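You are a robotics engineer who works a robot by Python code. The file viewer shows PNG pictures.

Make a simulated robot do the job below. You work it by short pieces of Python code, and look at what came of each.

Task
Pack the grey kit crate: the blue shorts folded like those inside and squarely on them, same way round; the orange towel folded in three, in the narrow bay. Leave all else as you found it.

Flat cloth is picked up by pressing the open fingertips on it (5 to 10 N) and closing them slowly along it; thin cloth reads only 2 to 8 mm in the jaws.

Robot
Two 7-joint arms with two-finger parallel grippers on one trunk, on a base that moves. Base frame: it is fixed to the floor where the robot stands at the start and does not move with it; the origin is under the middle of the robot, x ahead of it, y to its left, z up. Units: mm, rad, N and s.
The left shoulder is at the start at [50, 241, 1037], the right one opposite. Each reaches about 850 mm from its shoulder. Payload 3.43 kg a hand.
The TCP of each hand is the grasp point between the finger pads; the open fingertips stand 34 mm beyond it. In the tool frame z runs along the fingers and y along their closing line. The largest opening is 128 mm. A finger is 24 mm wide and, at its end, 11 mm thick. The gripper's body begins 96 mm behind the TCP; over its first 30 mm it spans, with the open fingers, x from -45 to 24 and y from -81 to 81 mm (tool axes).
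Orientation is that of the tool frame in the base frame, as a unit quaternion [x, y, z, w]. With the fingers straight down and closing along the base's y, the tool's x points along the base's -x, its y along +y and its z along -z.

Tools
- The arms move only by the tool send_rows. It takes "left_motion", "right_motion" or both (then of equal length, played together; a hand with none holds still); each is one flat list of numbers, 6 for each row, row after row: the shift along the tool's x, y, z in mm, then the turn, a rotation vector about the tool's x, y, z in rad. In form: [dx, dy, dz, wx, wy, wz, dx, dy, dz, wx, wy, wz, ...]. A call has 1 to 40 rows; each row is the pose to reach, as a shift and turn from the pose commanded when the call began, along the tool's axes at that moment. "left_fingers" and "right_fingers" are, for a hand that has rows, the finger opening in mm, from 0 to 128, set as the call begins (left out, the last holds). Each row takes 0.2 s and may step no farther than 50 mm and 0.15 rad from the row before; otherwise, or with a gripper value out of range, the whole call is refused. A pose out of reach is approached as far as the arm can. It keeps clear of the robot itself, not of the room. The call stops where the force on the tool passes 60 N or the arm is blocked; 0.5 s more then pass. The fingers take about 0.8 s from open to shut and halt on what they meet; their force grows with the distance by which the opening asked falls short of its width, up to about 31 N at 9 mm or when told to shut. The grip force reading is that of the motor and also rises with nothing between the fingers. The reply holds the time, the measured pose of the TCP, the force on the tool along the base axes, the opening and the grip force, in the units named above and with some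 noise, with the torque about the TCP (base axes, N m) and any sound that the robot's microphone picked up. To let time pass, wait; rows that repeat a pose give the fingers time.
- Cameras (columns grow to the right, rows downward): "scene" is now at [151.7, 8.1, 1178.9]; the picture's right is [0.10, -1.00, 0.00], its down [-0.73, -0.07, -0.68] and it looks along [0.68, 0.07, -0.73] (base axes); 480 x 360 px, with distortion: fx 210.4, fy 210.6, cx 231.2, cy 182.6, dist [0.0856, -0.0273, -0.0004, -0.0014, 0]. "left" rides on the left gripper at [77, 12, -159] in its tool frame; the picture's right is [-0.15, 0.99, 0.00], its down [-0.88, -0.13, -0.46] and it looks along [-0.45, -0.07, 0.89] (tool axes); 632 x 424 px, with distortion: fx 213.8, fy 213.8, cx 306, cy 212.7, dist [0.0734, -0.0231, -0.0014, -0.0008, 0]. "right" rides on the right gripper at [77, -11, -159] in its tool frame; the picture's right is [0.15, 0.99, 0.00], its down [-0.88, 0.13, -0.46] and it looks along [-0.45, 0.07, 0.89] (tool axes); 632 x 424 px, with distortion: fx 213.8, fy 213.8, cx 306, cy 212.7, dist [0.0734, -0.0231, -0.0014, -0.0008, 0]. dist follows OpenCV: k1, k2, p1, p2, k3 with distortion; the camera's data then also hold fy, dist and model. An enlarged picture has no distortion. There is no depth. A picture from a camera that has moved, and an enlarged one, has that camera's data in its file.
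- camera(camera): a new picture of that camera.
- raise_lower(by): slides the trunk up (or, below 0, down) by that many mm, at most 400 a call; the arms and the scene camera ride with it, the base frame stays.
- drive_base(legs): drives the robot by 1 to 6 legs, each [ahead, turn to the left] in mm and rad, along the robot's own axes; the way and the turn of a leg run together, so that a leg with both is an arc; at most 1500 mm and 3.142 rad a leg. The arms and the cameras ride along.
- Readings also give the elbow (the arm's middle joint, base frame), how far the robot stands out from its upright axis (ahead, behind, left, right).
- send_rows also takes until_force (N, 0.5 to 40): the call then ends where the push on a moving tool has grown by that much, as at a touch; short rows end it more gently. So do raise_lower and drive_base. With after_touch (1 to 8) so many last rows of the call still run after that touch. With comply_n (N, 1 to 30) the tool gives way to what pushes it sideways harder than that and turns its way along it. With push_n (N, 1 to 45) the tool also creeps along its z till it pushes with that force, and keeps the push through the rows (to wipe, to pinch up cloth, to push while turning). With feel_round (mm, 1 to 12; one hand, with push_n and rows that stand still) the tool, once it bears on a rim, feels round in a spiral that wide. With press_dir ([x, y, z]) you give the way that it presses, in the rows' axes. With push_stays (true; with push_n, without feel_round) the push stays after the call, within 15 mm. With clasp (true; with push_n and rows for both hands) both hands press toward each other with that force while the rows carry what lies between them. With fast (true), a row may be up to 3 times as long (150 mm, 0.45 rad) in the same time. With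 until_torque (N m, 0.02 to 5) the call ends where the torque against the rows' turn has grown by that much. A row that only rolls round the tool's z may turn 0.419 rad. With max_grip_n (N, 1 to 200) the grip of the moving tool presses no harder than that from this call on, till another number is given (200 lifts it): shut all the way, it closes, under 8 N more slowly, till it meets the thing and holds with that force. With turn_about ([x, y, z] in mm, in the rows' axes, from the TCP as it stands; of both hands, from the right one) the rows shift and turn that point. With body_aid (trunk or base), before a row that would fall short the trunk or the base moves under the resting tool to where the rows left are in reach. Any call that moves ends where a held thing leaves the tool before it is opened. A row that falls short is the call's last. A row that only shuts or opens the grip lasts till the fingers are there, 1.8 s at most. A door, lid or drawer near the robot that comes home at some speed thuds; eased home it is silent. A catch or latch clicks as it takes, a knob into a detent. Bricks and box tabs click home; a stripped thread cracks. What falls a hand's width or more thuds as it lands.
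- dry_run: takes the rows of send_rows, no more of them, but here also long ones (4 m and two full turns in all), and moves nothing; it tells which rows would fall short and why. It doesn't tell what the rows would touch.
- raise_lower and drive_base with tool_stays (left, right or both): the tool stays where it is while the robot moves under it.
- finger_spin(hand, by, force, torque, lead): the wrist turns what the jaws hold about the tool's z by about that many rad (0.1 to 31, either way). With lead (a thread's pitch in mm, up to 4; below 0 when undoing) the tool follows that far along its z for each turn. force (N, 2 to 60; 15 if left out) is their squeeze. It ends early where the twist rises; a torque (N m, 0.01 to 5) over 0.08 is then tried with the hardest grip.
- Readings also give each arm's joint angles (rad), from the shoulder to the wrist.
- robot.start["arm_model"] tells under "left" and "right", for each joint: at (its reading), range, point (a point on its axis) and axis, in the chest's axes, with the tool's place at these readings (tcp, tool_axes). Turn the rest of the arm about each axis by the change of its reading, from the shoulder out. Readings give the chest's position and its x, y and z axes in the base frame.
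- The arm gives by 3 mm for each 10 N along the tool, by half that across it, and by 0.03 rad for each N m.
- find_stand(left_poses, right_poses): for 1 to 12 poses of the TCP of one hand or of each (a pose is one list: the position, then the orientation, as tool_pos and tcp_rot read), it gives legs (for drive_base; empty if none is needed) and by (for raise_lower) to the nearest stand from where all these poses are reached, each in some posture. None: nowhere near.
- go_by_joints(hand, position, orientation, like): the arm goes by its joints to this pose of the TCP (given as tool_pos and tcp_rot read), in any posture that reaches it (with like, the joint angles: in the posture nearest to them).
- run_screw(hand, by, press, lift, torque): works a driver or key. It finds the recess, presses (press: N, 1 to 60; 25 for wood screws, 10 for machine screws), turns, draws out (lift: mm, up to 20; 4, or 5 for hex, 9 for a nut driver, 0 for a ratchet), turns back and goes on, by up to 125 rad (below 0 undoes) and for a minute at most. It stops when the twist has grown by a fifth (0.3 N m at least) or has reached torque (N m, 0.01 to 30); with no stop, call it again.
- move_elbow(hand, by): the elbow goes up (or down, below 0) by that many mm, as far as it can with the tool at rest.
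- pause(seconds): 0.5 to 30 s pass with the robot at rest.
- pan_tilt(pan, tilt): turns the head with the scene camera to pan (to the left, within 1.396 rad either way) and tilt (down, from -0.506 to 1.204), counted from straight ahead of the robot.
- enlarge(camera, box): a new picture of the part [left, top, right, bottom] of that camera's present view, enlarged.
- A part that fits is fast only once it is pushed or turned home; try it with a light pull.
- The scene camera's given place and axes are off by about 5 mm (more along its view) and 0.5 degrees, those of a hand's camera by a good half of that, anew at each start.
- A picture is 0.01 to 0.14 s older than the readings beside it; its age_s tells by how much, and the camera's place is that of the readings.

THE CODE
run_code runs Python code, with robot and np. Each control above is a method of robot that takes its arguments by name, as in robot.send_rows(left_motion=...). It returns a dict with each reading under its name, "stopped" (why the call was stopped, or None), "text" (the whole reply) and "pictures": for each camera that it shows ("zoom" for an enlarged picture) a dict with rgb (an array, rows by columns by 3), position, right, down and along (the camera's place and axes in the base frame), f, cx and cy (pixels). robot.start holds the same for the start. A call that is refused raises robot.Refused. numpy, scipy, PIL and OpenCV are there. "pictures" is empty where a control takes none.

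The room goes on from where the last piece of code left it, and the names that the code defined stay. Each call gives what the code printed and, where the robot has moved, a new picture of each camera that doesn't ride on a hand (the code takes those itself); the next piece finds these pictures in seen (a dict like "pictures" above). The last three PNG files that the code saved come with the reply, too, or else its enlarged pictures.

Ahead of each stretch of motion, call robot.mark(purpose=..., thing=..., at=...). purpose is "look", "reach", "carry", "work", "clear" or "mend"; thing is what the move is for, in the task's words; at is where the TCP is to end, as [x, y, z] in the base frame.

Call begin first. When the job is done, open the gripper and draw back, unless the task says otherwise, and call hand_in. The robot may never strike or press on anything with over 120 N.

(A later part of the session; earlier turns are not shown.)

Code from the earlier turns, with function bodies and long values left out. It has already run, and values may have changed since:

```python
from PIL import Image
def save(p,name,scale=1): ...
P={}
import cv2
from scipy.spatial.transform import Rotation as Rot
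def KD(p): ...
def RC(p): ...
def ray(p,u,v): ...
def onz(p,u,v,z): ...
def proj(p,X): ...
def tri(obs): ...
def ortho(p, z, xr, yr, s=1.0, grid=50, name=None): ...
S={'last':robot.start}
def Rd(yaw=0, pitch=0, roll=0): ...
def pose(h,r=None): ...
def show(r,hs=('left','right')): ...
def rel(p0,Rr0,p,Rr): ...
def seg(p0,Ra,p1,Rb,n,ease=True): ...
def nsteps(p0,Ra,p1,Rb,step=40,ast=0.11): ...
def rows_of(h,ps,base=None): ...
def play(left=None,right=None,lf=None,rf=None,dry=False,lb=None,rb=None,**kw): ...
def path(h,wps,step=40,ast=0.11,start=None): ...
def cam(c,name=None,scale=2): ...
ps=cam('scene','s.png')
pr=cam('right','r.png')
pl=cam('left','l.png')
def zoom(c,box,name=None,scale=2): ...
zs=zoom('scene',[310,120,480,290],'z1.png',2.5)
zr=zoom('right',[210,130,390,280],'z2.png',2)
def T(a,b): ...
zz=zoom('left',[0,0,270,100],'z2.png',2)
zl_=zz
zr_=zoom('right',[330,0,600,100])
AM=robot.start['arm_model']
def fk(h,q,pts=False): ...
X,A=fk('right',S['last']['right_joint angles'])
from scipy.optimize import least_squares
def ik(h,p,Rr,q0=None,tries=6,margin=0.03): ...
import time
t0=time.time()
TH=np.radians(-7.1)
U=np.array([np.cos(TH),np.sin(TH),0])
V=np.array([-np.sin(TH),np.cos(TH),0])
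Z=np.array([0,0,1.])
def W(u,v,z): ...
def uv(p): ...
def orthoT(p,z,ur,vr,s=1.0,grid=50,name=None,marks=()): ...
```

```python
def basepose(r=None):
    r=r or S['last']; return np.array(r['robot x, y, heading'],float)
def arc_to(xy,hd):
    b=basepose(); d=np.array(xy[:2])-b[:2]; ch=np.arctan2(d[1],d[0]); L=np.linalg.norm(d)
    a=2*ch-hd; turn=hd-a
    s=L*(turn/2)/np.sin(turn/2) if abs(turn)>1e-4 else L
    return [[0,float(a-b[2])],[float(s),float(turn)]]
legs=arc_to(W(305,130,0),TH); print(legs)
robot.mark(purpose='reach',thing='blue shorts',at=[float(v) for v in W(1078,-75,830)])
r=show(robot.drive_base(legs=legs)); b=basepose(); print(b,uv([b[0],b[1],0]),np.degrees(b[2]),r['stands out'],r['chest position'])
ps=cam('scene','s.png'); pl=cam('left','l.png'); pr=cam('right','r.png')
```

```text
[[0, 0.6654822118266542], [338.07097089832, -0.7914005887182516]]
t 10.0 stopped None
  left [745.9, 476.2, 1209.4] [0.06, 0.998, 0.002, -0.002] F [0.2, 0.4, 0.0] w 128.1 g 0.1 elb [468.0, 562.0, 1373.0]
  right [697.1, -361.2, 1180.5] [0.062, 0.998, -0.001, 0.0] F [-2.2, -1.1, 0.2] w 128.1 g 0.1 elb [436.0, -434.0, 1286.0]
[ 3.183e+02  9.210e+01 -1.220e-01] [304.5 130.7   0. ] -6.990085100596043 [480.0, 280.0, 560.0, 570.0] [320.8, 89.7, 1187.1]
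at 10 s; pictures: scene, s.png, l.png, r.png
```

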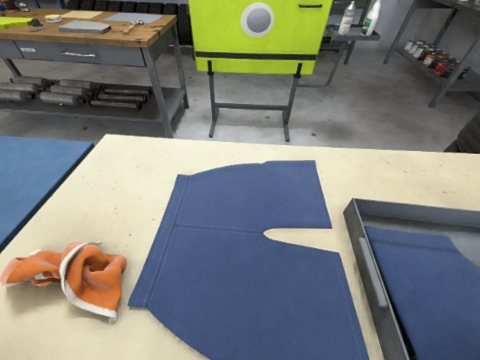

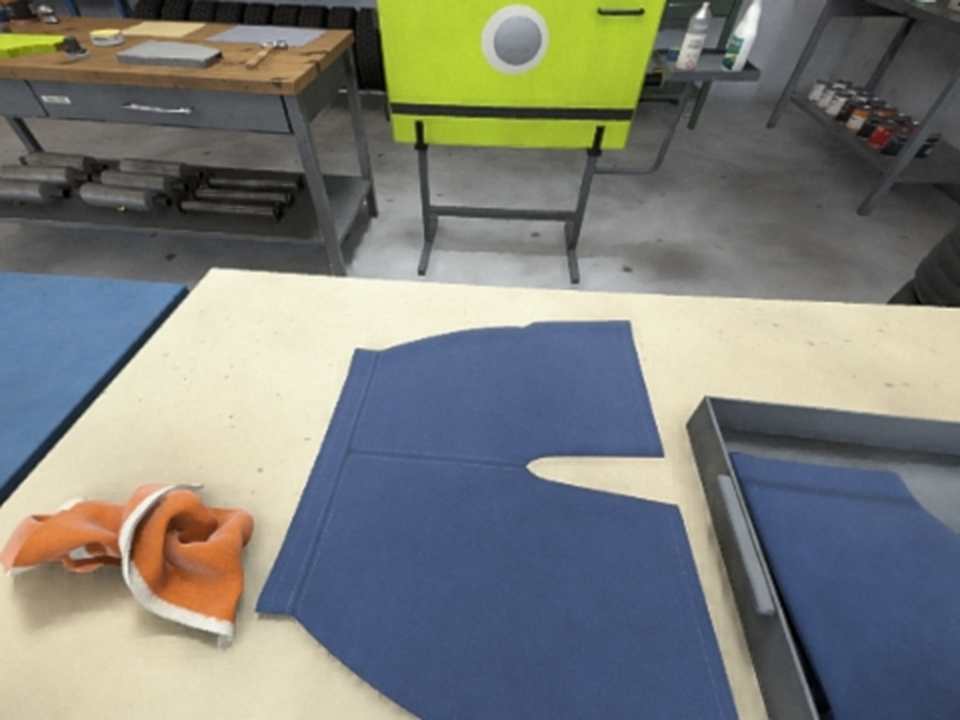

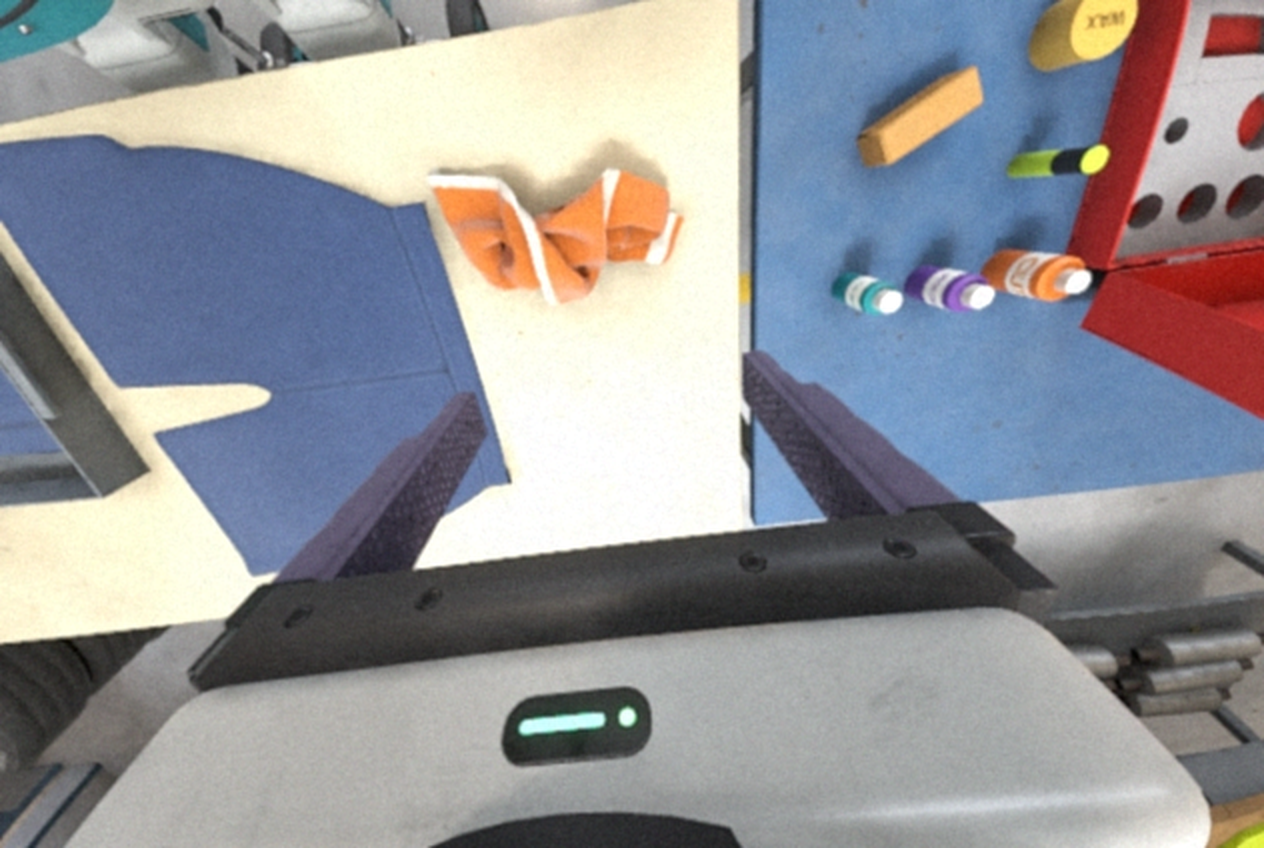

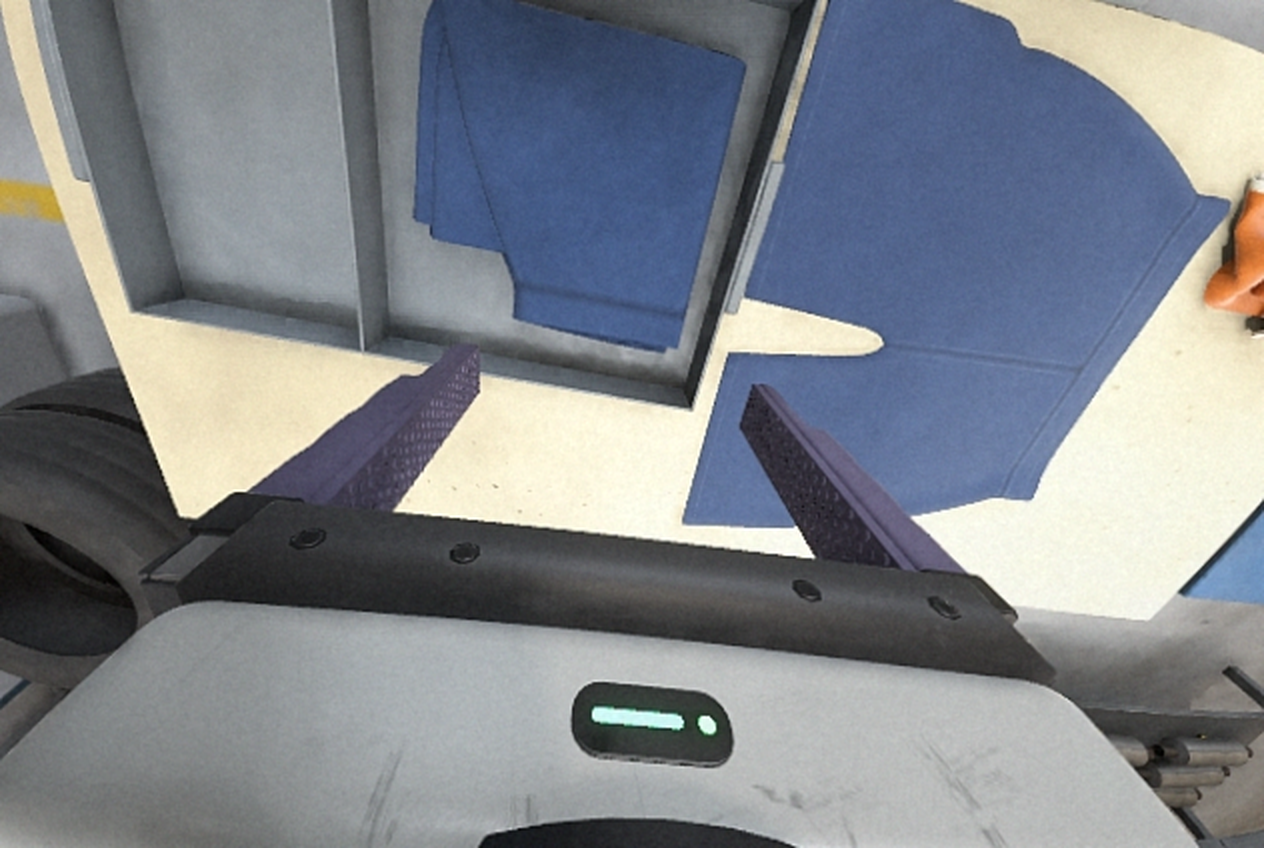

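```python
def TT(*o):
    X,e=tri([(p,a/s,b/s) for p,a,b,s in o]); return uv(X),e
print('far hem',TT((ps,630,321,2),(pl,249,575,2),(pr,683,523,2)))
print('far waist',TT((ps,356,348,2),(pl,511,483,2),(pr,1033,499,2)))
print('near waist',TT((ps,256,611,2),(pl,424,203,2),(pr,1230,201,2)))
print('crotch',TT((ps,526,467,2),(pl,271,396,2),(pr,884,344,2)))
print('inner far',TT((ps,664,456,2),(pl,156,434,2),(pr,728,352,2)))
print('crate far-left rim',TT((ps,706,396,2),(pl,101,497,2),(pr,692,408,2)))
print('sample waist fold',TT((ps,729,452,2),(pr,680,343,2),(zr,795,753,2)))
print('sample waist outer',TT((ps,899,474,2),(pr,514,316,2),(zr,445,660,2)))
print('sample near left',TT((pr,745,62,2),(zr,990,307,2),(zs,472,514,2.5)))
print('sample hem1',TT((pr,433,238,2),(zr,277,501,2),(zs,960,356,2.5)))
zq=zoom('right',[195,0,385,185],'z1.png',2)
orthoT(pr,803,(420,1200),(-900,450),1.0,name='o1.png')
orthoT(zq,836,(480,900),(-560,-120),2.5,name='o2.png')
yaw=np.degrees(TH)
def tipP(u,v,z,Rr,lower=True):
    # TCP for which the finger end's lowest edge is at (u,v,z)
    ax=Rr.as_matrix(); s=-np.sign(ax[2,0]) if abs(ax[2,0])>0.05 else 0
    return W(u,v,z)-34*ax[:,2]-12*s*ax[:,0]
for pit in (30,35,40,45):
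    Rr=Rd(yaw,pit); Rl=Rd(yaw,15)
    print(pit);play(left=[(tipP(955,345,880,Rl),Rl),(tipP(955,345,800,Rl),Rl)],right=[(tipP(1072,-75,880,Rr),Rr),(tipP(1072,-75,798,Rr),Rr)],dry=True)
```

```text
far hem (array([1079.6, -110.9,  811.6]), [1.0, 0.4, 1.0])
far waist (array([955.7, 369. , 818.1]), [1.1, 3.1, 2.0])
near waist (array([570.1, 366.9, 806.1]), [7.4, 7.3, 0.4])
crotch (array([770.8,  77.3, 801.1]), [5.8, 7.7, 2.1])
inner far (array([ 807.7, -112.7,  799. ]), [4.5, 5.4, 2.7])
crate far-left rim (array([ 863.3, -157.6,  867.6]), [2.6, 3.7, 2.4])
sample waist fold (array([ 794.7, -182.2,  836.4]), [1.0, 1.7, 1.5])
sample waist outer (array([ 789.4, -376.9,  833.3]), [1.4, 3.9, 3.5])
sample near left (array([ 536. , -180.6,  835.8]), [1.3, 1.3, 0.3])
sample hem1 (array([ 720.6, -470.3,  831. ]), [2.4, 1.6, 3.7])
30
left hand would fall short: row 1, 2 (row 1: joint 1, 2 at its end (1 is at the shoulder); short by 80.0 mm and 0.052 rad; another posture of the arm reaches the last pose; with body_aid the robot looks for a place from which the rows are in reach)
35
left hand would fall short: row 1, 2 (row 1: joint 1, 2 at its end (1 is at the shoulder); short by 80.0 mm and 0.052 rad; another posture of the arm reaches the last pose; with body_aid the robot looks for a place from which the rows are in reach)
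40
left hand would fall short: row 1, 2 (row 1: joint 1, 2 at its end (1 is at the shoulder); short by 80.0 mm and 0.052 rad; another posture of the arm reaches the last pose; with body_aid the robot looks for a place from which the rows are in reach)
45
left hand would fall short: row 1, 2 (row 1: joint 1, 2 at its end (1 is at the shoulder); short by 80.0 mm and 0.052 rad; another posture of the arm reaches the last pose; with body_aid the robot looks for a place from which the rows are in reach)
at 10 s; pictures: scene, z1.png, o1.png, o2.png
```

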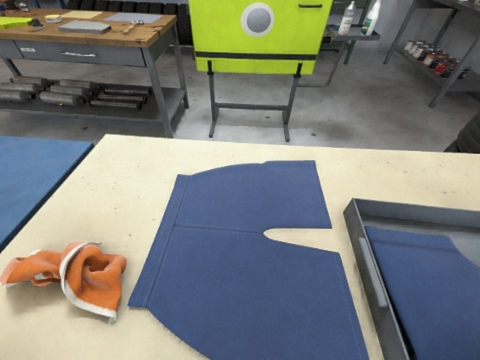

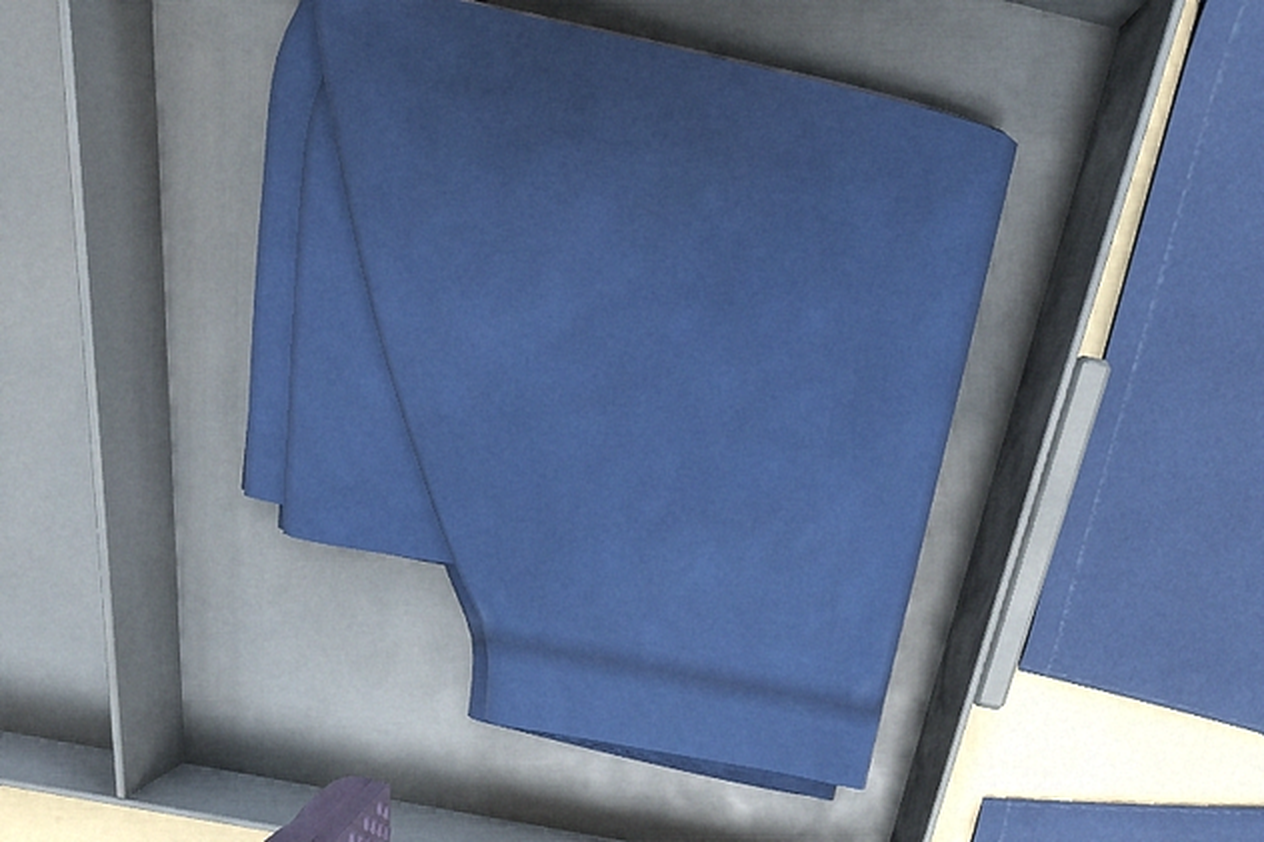

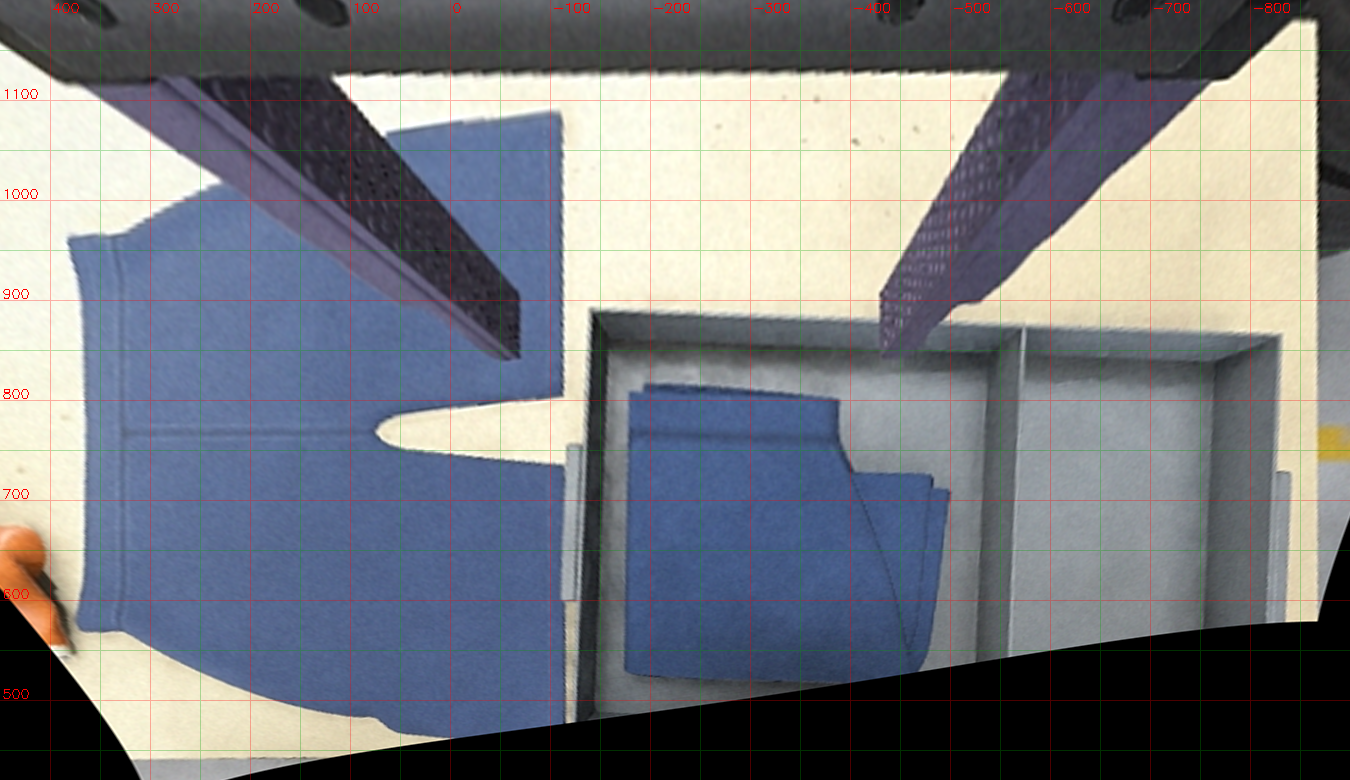

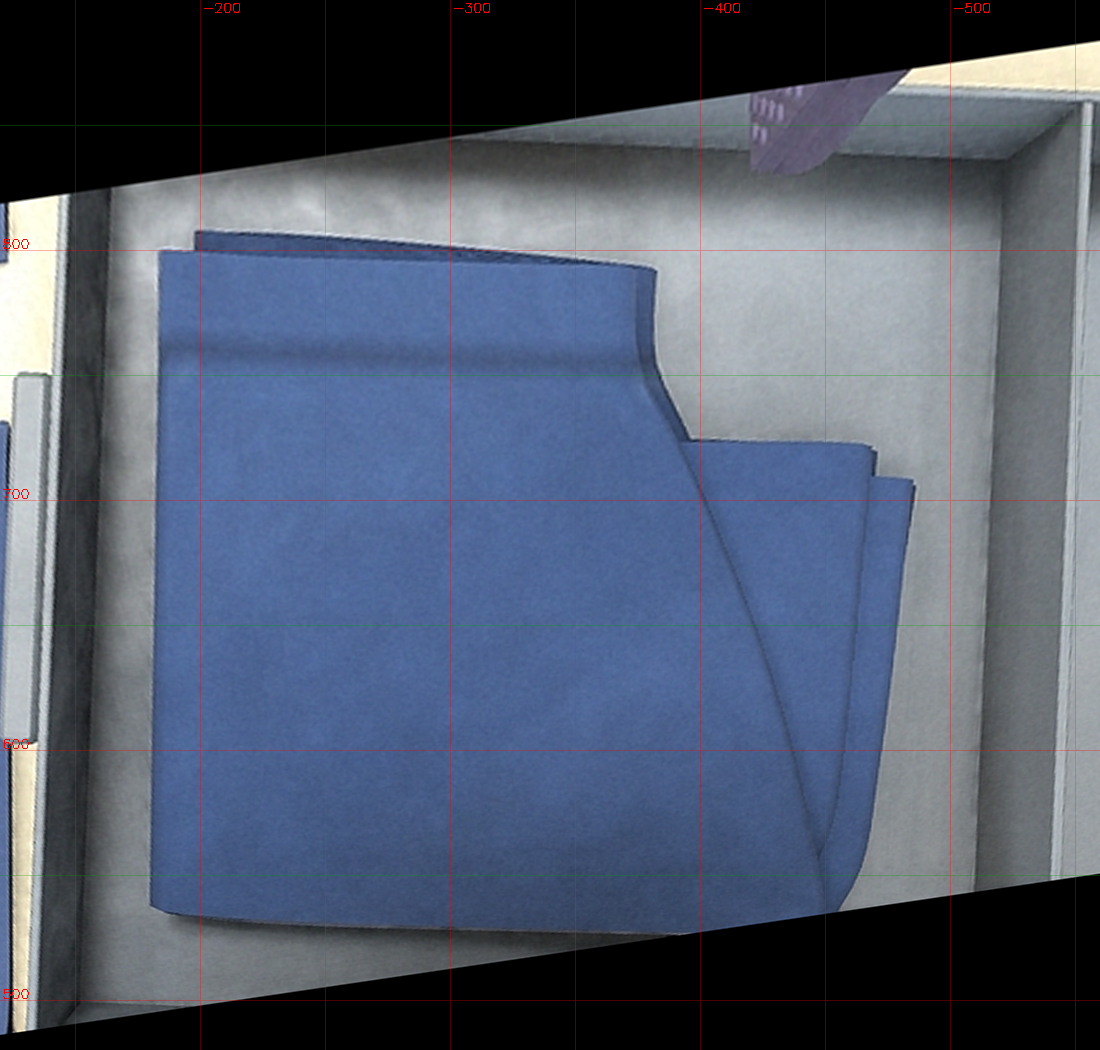

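```python
def rodr(a,t):
    K=np.array([[0,-a[2],a[1]],[a[2],0,-a[0]],[-a[1],a[0],0]]);return np.eye(3)+np.sin(t)*K+(1-np.cos(t))*K@K
MD={h:(np.array(AM[h]['axis'])/np.linalg.norm(AM[h]['axis'],axis=1)[:,None],np.array(AM[h]['point']),np.array(AM[h]['at']),np.array(AM[h]['tcp']),np.array(AM[h]['tool_axes']).T,np.array(AM[h]['range'])) for h in AM}
def fkj(h,q):
    ax,pt,at,tcp,ta,rg=MD[h];Rr=np.eye(3);t=np.zeros(3);PP=np.zeros((7,3));AA=np.zeros((7,3))
    for i in range(7):
        PP[i]=Rr@pt[i]+t;AA[i]=Rr@ax[i];Ri=rodr(ax[i],q[i]-at[i]);t=Rr@(pt[i]-Ri@pt[i])+t;Rr=Rr@Ri
    X=Rr@tcp+t;J=np.vstack([np.cross(AA,X-PP).T,200*AA.T]);return X,Rr@ta,J,PP
def ik2(h,p,Rm,q,it=60,m=0.03,centre=0.05):
    rg=MD[h][5];lo,hi=rg[:,0]+m,rg[:,1]-m;mid=(lo+hi)/2;hw=(hi-lo)/2;q=np.clip(np.array(q,float),lo,hi)
    for k in range(it):
        X,A,J,PP=fkj(h,q);e=np.r_[p-X,200*Rot.from_matrix(Rm@A.T).as_rotvec()]
        en=np.linalg.norm(e)
        if en<0.3 and k>it//3:break
        if en>80:e=e*80/en
        free=np.ones(7)
        for _ in range(3):
            Jf=J*free;Ji=Jf.T@np.linalg.inv(Jf@Jf.T+100*np.eye(6));g=-centre*((q-mid)/hw)**5*(k<it*0.7)
            dq=Ji@e+(np.eye(7)-Ji@Jf)@g*free;bad=((q+dq>hi)&(q>hi-1e-4))|((q+dq<lo)&(q<lo+1e-4))
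            if not bad.any():break
            free[bad]=0
        q=np.clip(q+dq,lo,hi)
    return en,q,PP[3]
def chest_frame(u,v,hd,zc): return W(u,v,zc),Rot.from_euler('z',TH+np.radians(hd))
def cur_chest(): return np.array(S['last']['chest position'],float),Rot.from_matrix(np.array(S['last']['chest axes']).T)
def loc(p,Rr,cf): return cf[1].inv().apply(p-cf[0]),(cf[1].inv()*Rr).as_matrix()
def sols(h,p,Rr,cf,n=25):
    rs=np.random.RandomState(1);out=[];pp,Rm=loc(p,Rr,cf);rg=MD[h][5]
    for k in range(n):
        e,q,el=ik2(h,pp,Rm,rs.uniform(rg[:,0],rg[:,1]),it=90)
        if e<1 and not any(np.abs(q-o[0]).max()<0.6 for o in out):out.append((q,el))
    return out
np.set_printoptions(suppress=True,precision=2,linewidth=160)
cf=cur_chest()
for h,p,Rr in [('left',tipP(940,340,800,Rd(yaw,15)),Rd(yaw,15)),('right',tipP(1062,-78,800,Rd(yaw,32)),Rd(yaw,32))]:
    print(h,S['last'][h+'_joint angles'])
    for q,el in sols(h,p,Rr,cf): print('  ',q,el)
for pit in (20,25,28):
    Rr=Rd(yaw,pit)
    print(pit);play(right=[(tipP(1062,-78,880,Rr),Rr),(tipP(1062,-78,798,Rr),Rr)],dry=True)
```

```text
left [-0.099, 2.201, 0.38, 1.58, 2.211, -1.778, 0.237]
   [ 1.02  0.39 -0.92  1.11  0.81 -1.45  0.52] [ 305.69  345.19 -142.67]
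   [ 0.81 -0.21  0.25  1.11 -0.31 -1.62 -0.12] [ 284.16  180.89 -195.22]
   [ 1.64  0.41 -2.17  1.11  1.72 -0.88  0.71] [341.43 348.59   8.87]
   [ 1.35  0.49 -1.6   1.11 -1.86  1.16 -2.46] [326.06 369.81 -61.56]
right [2.244, 1.08, -1.752, 1.513, -1.271, 2.002, -2.674]
   [ 1.13  0.19 -0.92  0.63  0.68 -0.98  0.38] [ 332.95 -283.49 -121.05]
   [ 1.02 -0.17  0.34  0.63 -0.34 -1.05 -0.07] [ 321.55 -196.18 -144.  ]
   [ 1.5  -0.31  2.23  0.62  1.23  0.6   2.78] [ 348.77 -163.16  -33.83]
   [ 1.47  0.21 -2.11  0.63  1.67 -0.66  0.56] [ 354.21 -288.09  -41.94]
   [ 1.35  0.25 -1.69  0.63 -1.85  0.79 -2.6 ] [ 347.36 -297.53  -70.07]
20
right hand would fall short: row 1, 2 (row 1: joint 7 at its end (1 is at the shoulder); short by 25.0 mm and 0.017 rad; no clear posture reaches the last pose from here; it does with the base 100.0 mm ahead and 0.0 to the left; it does with the tool turned by [-0.07, -0.524, 0.0] rad about the base axes; with body_aid the robot looks for a place from which the rows are in reach)
25
right hand would fall short: row 2 (row 2: joint 7 at its end (1 is at the shoulder); short by 21.0 mm and 0.0 rad; the last pose is in reach with the trunk moved by -50.0 mm; with body_aid the robot looks for a place from which the rows are in reach)
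28
every row is in reach
at 10 s; pictures: scene
```

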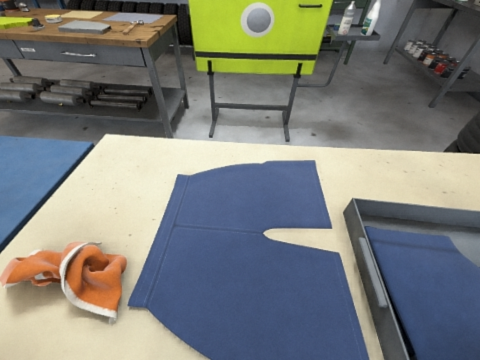

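```python
RL=Rd(yaw,10); RR=Rd(yaw,31)
gL=(936,331); gR=(1058,-75)
def fl(a): return [float(round(v,4)) for v in a]
cf=cur_chest()
pL=tipP(gL[0]-10,gL[1],900,RL); pR=tipP(gR[0]-15,gR[1],900,RR)
eL,qL,_=ik2('left',*loc(pL,RL,cf),[1.1,0.4,-0.9,1.1,0.8,-1.45,0.5],centre=0); eR,qR,_=ik2('right',*loc(pR,RR,cf),[1.2,0.3,-0.9,0.8,0.7,-1.0,0.4],centre=0)
print(eL,qL,eR,qR)
robot.mark(purpose='reach',thing='blue shorts',at=fl(pR))
r=show(robot.go_by_joints(hand='right',position=fl(pR),orientation=fl(RR.as_quat()),like=fl(qR)),['right']); print(r['right_joint angles'])
robot.mark(purpose='reach',thing='blue shorts',at=fl(pL))
r=show(robot.go_by_joints(hand='left',position=fl(pL),orientation=fl(RL.as_quat()),like=fl(qL)),['left']); print(r['left_joint angles'],r['chest position'])
pl2=cam('left','l.png'); pr2=cam('right','r.png')
```

```text
3.5833650285310145e-13 [ 1.19  0.37 -0.88  1.14  0.9  -1.72  0.53] 8.741609761642436e-13 [ 1.2   0.31 -0.92  0.95  0.73 -1.28  0.47]
t 14.8 stopped None
  right [1018.6, -202.4, 935.2] [0.061, 0.962, -0.018, 0.267] F [-1.0, -1.6, 1.2] w 128.1 g 0.0 elb [613.0, -266.0, 1086.0]
[1.185, 0.293, -0.864, 0.949, 0.681, -1.297, 0.457]
t 18.9 stopped None
  left [966.3, 212.6, 935.6] [0.063, 0.994, -0.005, 0.087] F [-0.4, -0.4, -1.0] w 128.1 g 0.0 elb [688.0, 385.0, 1089.0]
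[1.185, 0.368, -0.873, 1.136, 0.894, -1.724, 0.524] [321.0, 89.7, 1187.9]
at 19 s; pictures: scene, l.png, r.png
```

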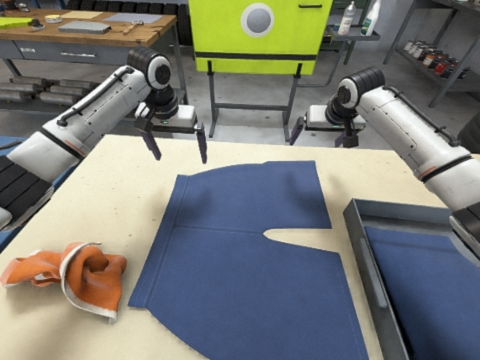

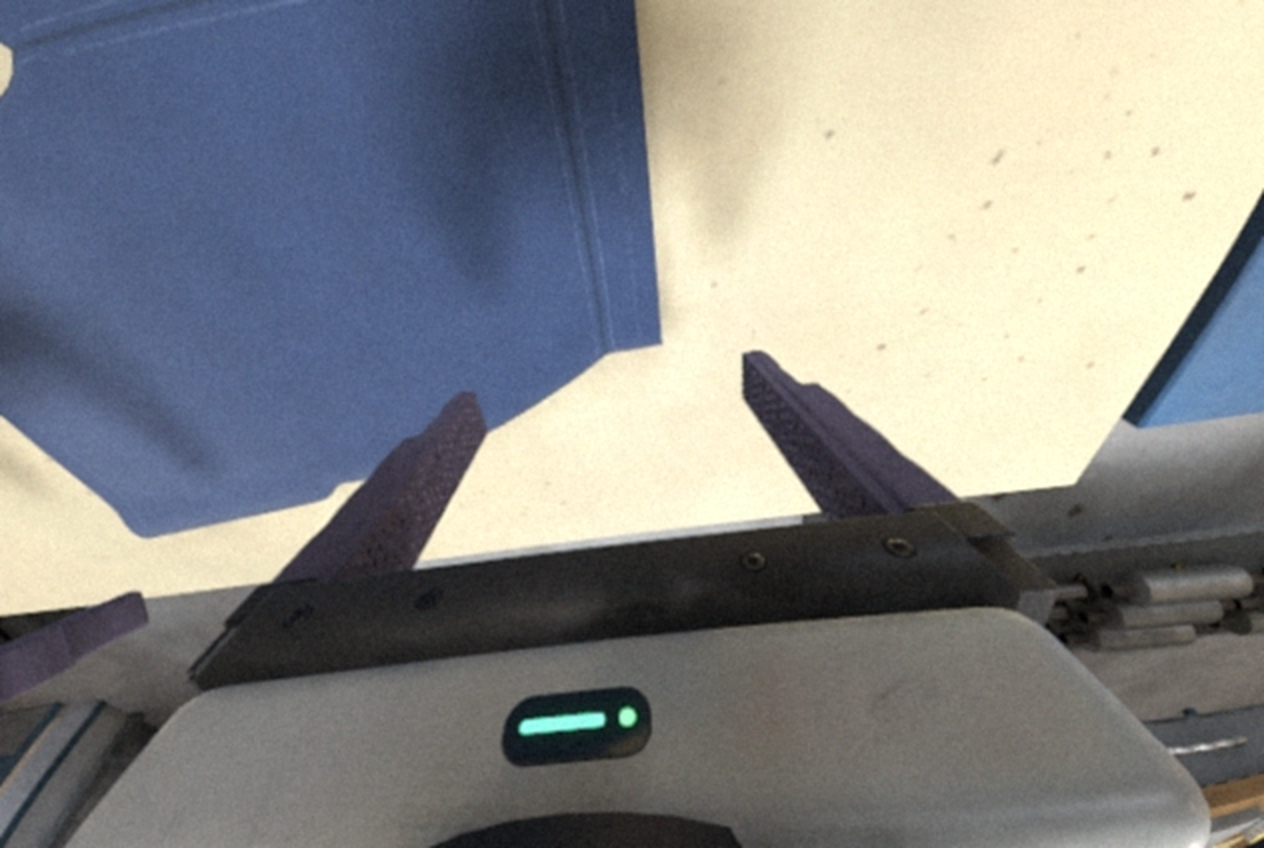

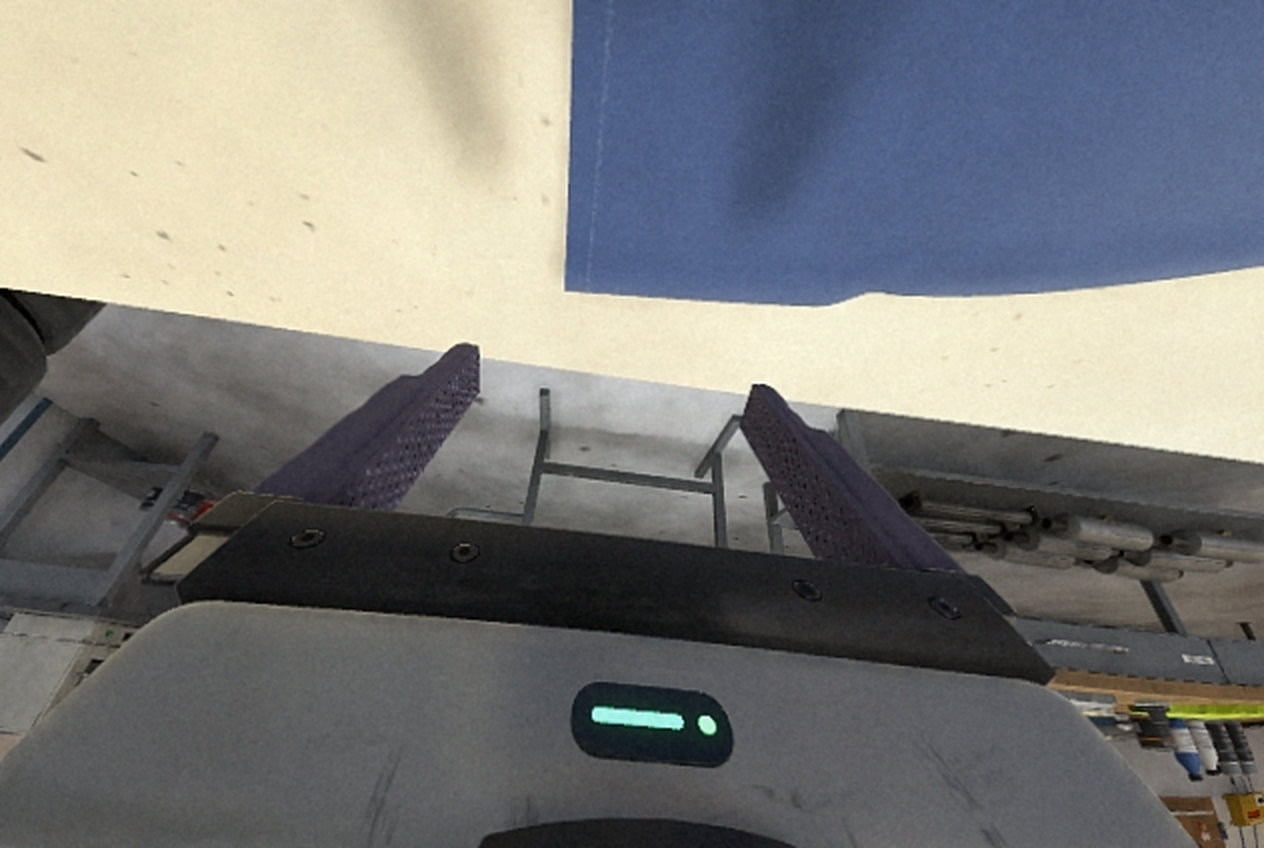

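```python
print('far hem',TT((pr2,565,290,2),(pl,249,575,2),(pr,683,523,2),(ps,630,321,2)),TT((pr2,565,290,2),(pr,683,523,2)))
print('far waist',TT((pl2,661,343,2),(pl,511,483,2),(pr,1033,499,2),(ps,356,348,2)),TT((pl2,661,343,2),(pl,511,483,2)))
print('waist seam',TT((pl2,608,352,2),(pl,489,485,2)))
print('table speck',TT((pr2,33,154,2),(pr,431,488,2)),TT((pr2,163,235,2),(pr,493,503,2)))
orthoT(pl2,812,(800,1050),(220,470),3,grid=25,name='o1.png')
orthoT(pr2,808,(900,1150),(-200,50),3,grid=25,name='o2.png');
```

```text
far hem (array([1079.9, -110.5,  812.1]), [2.1, 0.8, 0.3, 1.8]) (array([1082. , -109.7,  811.3]), [0.8, 0.8])
far waist (array([957.1, 366.8, 819. ]), [6.9, 2.3, 3.9, 3.6]) (array([969.2, 363. , 804.5]), [0.8, 0.8])
waist seam (array([973.6, 324.5, 796.3]), [1.4, 1.4])
table speck (array([1136.5, -532.5,  711.5]), [8.9, 8.9]) (array([1138.7, -418. ,  753.9]), [5.6, 5.6])
at 19 s; pictures: o1.png, o2.png
```

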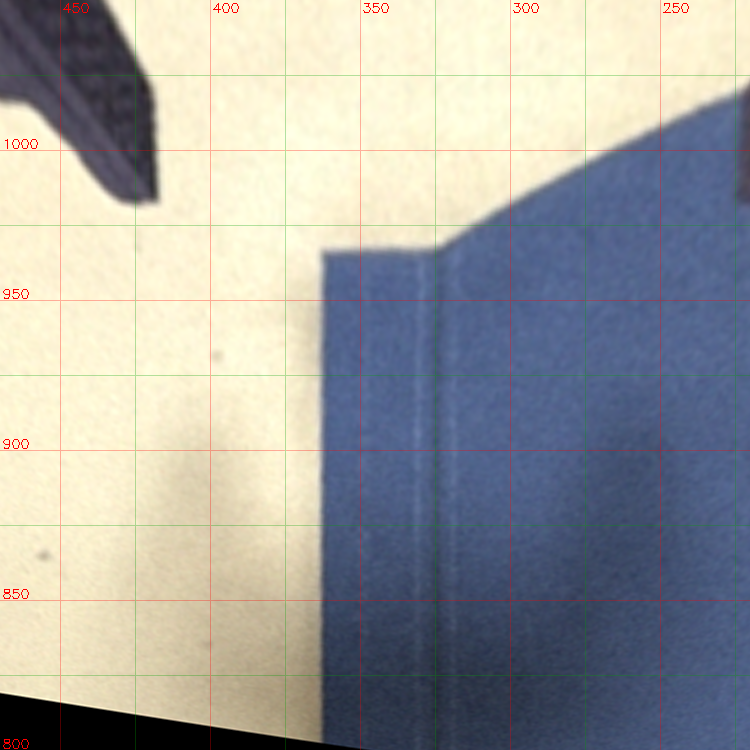

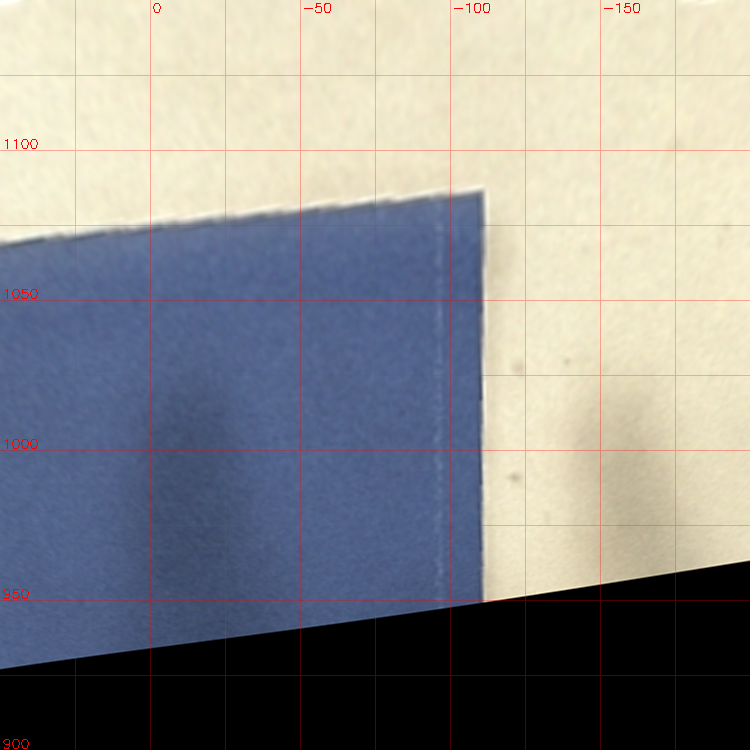

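```python
gL=(936,325); gR=(1056,-72)
def tip(h,r=None):
    p,Rr=pose(h,r); ax=Rr.as_matrix(); s=-np.sign(ax[2,0]) if abs(ax[2,0])>0.05 else 0
    return uv(p+34*ax[:,2]+12*s*ax[:,0])
def both(wl,wr,n=None,step=40,ast=0.11,ease=True):
    (a,Ra),(b,Rb)=pose('left'),pose('right')
    n=n or max(nsteps(a,Ra,*wl,step,ast),nsteps(b,Rb,*wr,step,ast))
    return seg(a,Ra,*wl,n,ease),seg(b,Rb,*wr,n,ease)
robot.mark(purpose='reach',thing='blue shorts',at=fl(tipP(*gR,802,RR)))
l,r_=both((tipP(*gL,820,RL),RL),(tipP(*gR,820,RR),RR),n=4)
play(l,r_,50,50); print(tip('left'),tip('right'))
l,r_=both((tipP(*gL,792,RL),RL),(tipP(*gR,792,RR),RR),n=9,ease=False)
play(l,r_,until_force=5); print(tip('left'),tip('right'))
pl3=cam('left','l.png',1.5); pr3=cam('right','r.png',1.5)
```

```text
t 20.1 stopped None
  left [974.3, 206.1, 855.8] [0.059, 0.995, -0.004, 0.086] F [0.0, -0.7, 0.0] w 50.0 g 0.1 elb [680.0, 369.0, 1061.0]
  right [1031.6, -200.3, 855.2] [0.061, 0.962, -0.017, 0.266] F [-0.9, -1.6, 1.5] w 50.0 g 0.1 elb [615.0, -236.0, 1068.0]
   ["left joints allow a turn about the tool's z of: [3.491, -3.142]", "right joints allow a turn about the tool's z of: [2.793, -3.491]"]
[935.4 325.  820.2] [1055.6  -71.3  819.9]
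t 22.2 stopped stopped in row 8 (left hand): the force on the tool changed by as much as was asked; the commanded pose now lies on the row's line, as far along as the tool got
  left [975.2, 206.3, 838.1] [0.063, 0.994, -0.006, 0.087] F [1.5, 2.1, 2.0] w 50.0 g 0.8 elb [678.0, 366.0, 1054.0]
  right [1032.2, -201.1, 837.7] [0.056, 0.962, -0.016, 0.266] F [-0.8, 0.9, 1.5] w 50.0 g 0.0 elb [615.0, -230.0, 1064.0]
   ["left joints allow a turn about the tool's z of: [3.491, -3.142]", "right joints allow a turn about the tool's z of: [2.967, -3.491]", "stopped in row 8 (left hand): the force on the tool changed by as much as was asked; the commanded pose now lies on the row's line, as far along as the tool got"]
[936.3 325.2 802.5] [1056.3  -72.   802.4]
at 22 s; pictures: scene, l.png, r.png
```

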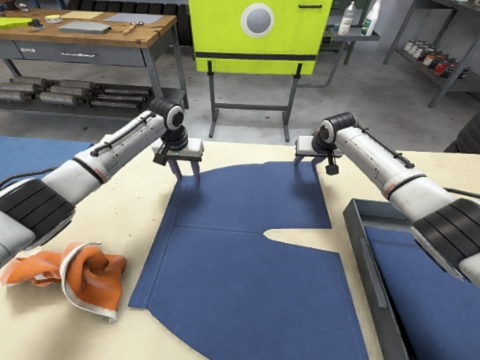

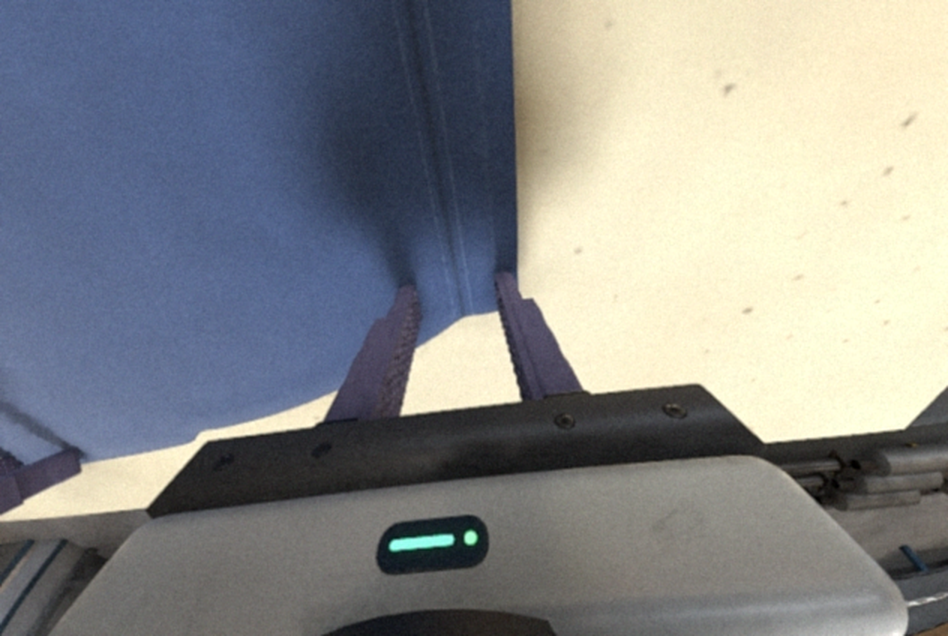

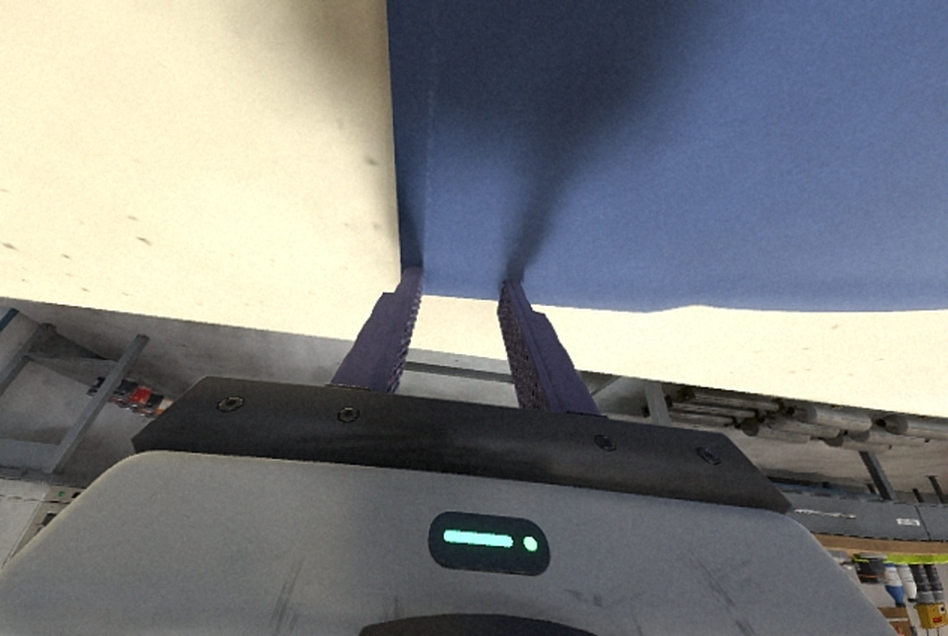

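```python
robot.mark(purpose='work',thing='blue shorts',at=fl(pose('left')[0]))
r=show(robot.send_rows(left_motion=[0]*12,right_motion=[0]*12,push_n=7)); print(tip('left'),tip('right'))
w=50
for w2 in (38,26,14,0):
    d=(w-max(w2,4))/2
    r=show(robot.send_rows(left_motion=[0,-d,0,0,0,0],right_motion=[0,d,0,0,0,0],left_fingers=w2,right_fingers=w2,push_n=7)); print(tip('left'),tip('right')); w=w2
zoom('left',[250,130,370,240],'l.png',1.5); zoom('right',[250,130,370,240],'r.png',1.5);
```

```text
t 22.9 stopped None
  left [975.1, 206.3, 837.4] [0.063, 0.994, -0.006, 0.088] F [2.1, 2.1, 5.2] w 50.0 g 0.1 elb [677.0, 366.0, 1054.0]
  right [1033.0, -201.3, 837.2] [0.056, 0.962, -0.016, 0.267] F [-2.1, 1.2, 5.6] w 50.0 g 0.1 elb [616.0, -228.0, 1065.0]
   ["left joints allow a turn about the tool's z of: [3.491, -3.142]", "right joints allow a turn about the tool's z of: [2.793, -3.491]"]
[936.3 325.2 801.8] [1057.2  -72.1  801.9]
t 23.9 stopped None
  left [974.8, 201.6, 837.3] [0.061, 0.994, -0.005, 0.087] F [1.6, 4.1, 5.1] w 38.0 g 1.0 elb [678.0, 362.0, 1054.0]
  right [1033.8, -195.4, 837.2] [0.056, 0.961, -0.016, 0.27] F [-1.0, -1.5, 5.1] w 37.2 g 0.5 elb [616.0, -226.0, 1063.0]
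   ["left joints allow a turn about the tool's z of: [3.491, -2.967]", "right joints allow a turn about the tool's z of: [2.793, -3.491]"]
[936.5 320.6 801.7] [1057.5  -66.1  801.9]
t 24.8 stopped None
  left [973.7, 195.0, 837.4] [0.06, 0.994, -0.005, 0.09] F [-1.4, 2.4, 5.5] w 25.8 g 1.0 elb [678.0, 359.0, 1054.0]
  right [1035.0, -189.8, 837.1] [0.056, 0.961, -0.017, 0.271] F [-2.1, -3.0, 6.5] w 24.4 g 0.6 elb [618.0, -222.0, 1064.0]
   ["left joints allow a turn about the tool's z of: [3.491, -2.967]", "right joints allow a turn about the tool's z of: [2.793, -3.491]"]
[936.4 313.9 801.8] [1058.1  -60.4  801.8]
t 26.2 stopped None
  left [973.6, 188.6, 837.4] [0.062, 0.994, -0.006, 0.09] F [1.0, 1.7, 7.9] w 14.3 g 2.7 elb [679.0, 354.0, 1054.0]
  right [1036.1, -184.2, 837.1] [0.058, 0.961, -0.015, 0.269] F [-1.2, -0.7, 5.9] w 15.1 g 0.1 elb [620.0, -216.0, 1066.0]
   ["left joints allow a turn about the tool's z of: [3.491, -2.967]", "right joints allow a turn about the tool's z of: [2.793, -3.491]"]
[937.1 307.5 801.8] [1058.3  -54.6  801.8]
t 27.0 stopped None
  left [972.9, 185.1, 837.4] [0.061, 0.994, -0.004, 0.088] F [-0.5, 3.7, 9.1] w 6.9 g 6.8 elb [680.0, 351.0, 1054.0]
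  right [1036.5, -179.0, 837.2] [0.058, 0.961, -0.016, 0.268] F [-1.6, -1.5, 6.1] w 6.3 g 5.8 elb [621.0, -213.0, 1067.0]
   ["left joints allow a turn about the tool's z of: [3.491, -2.967]", "right joints allow a turn about the tool's z of: [2.793, -3.491]"]
[936.7 304.  801.8] [1058.   -49.5  801.9]
at 27 s; pictures: scene, l.png, r.png
```

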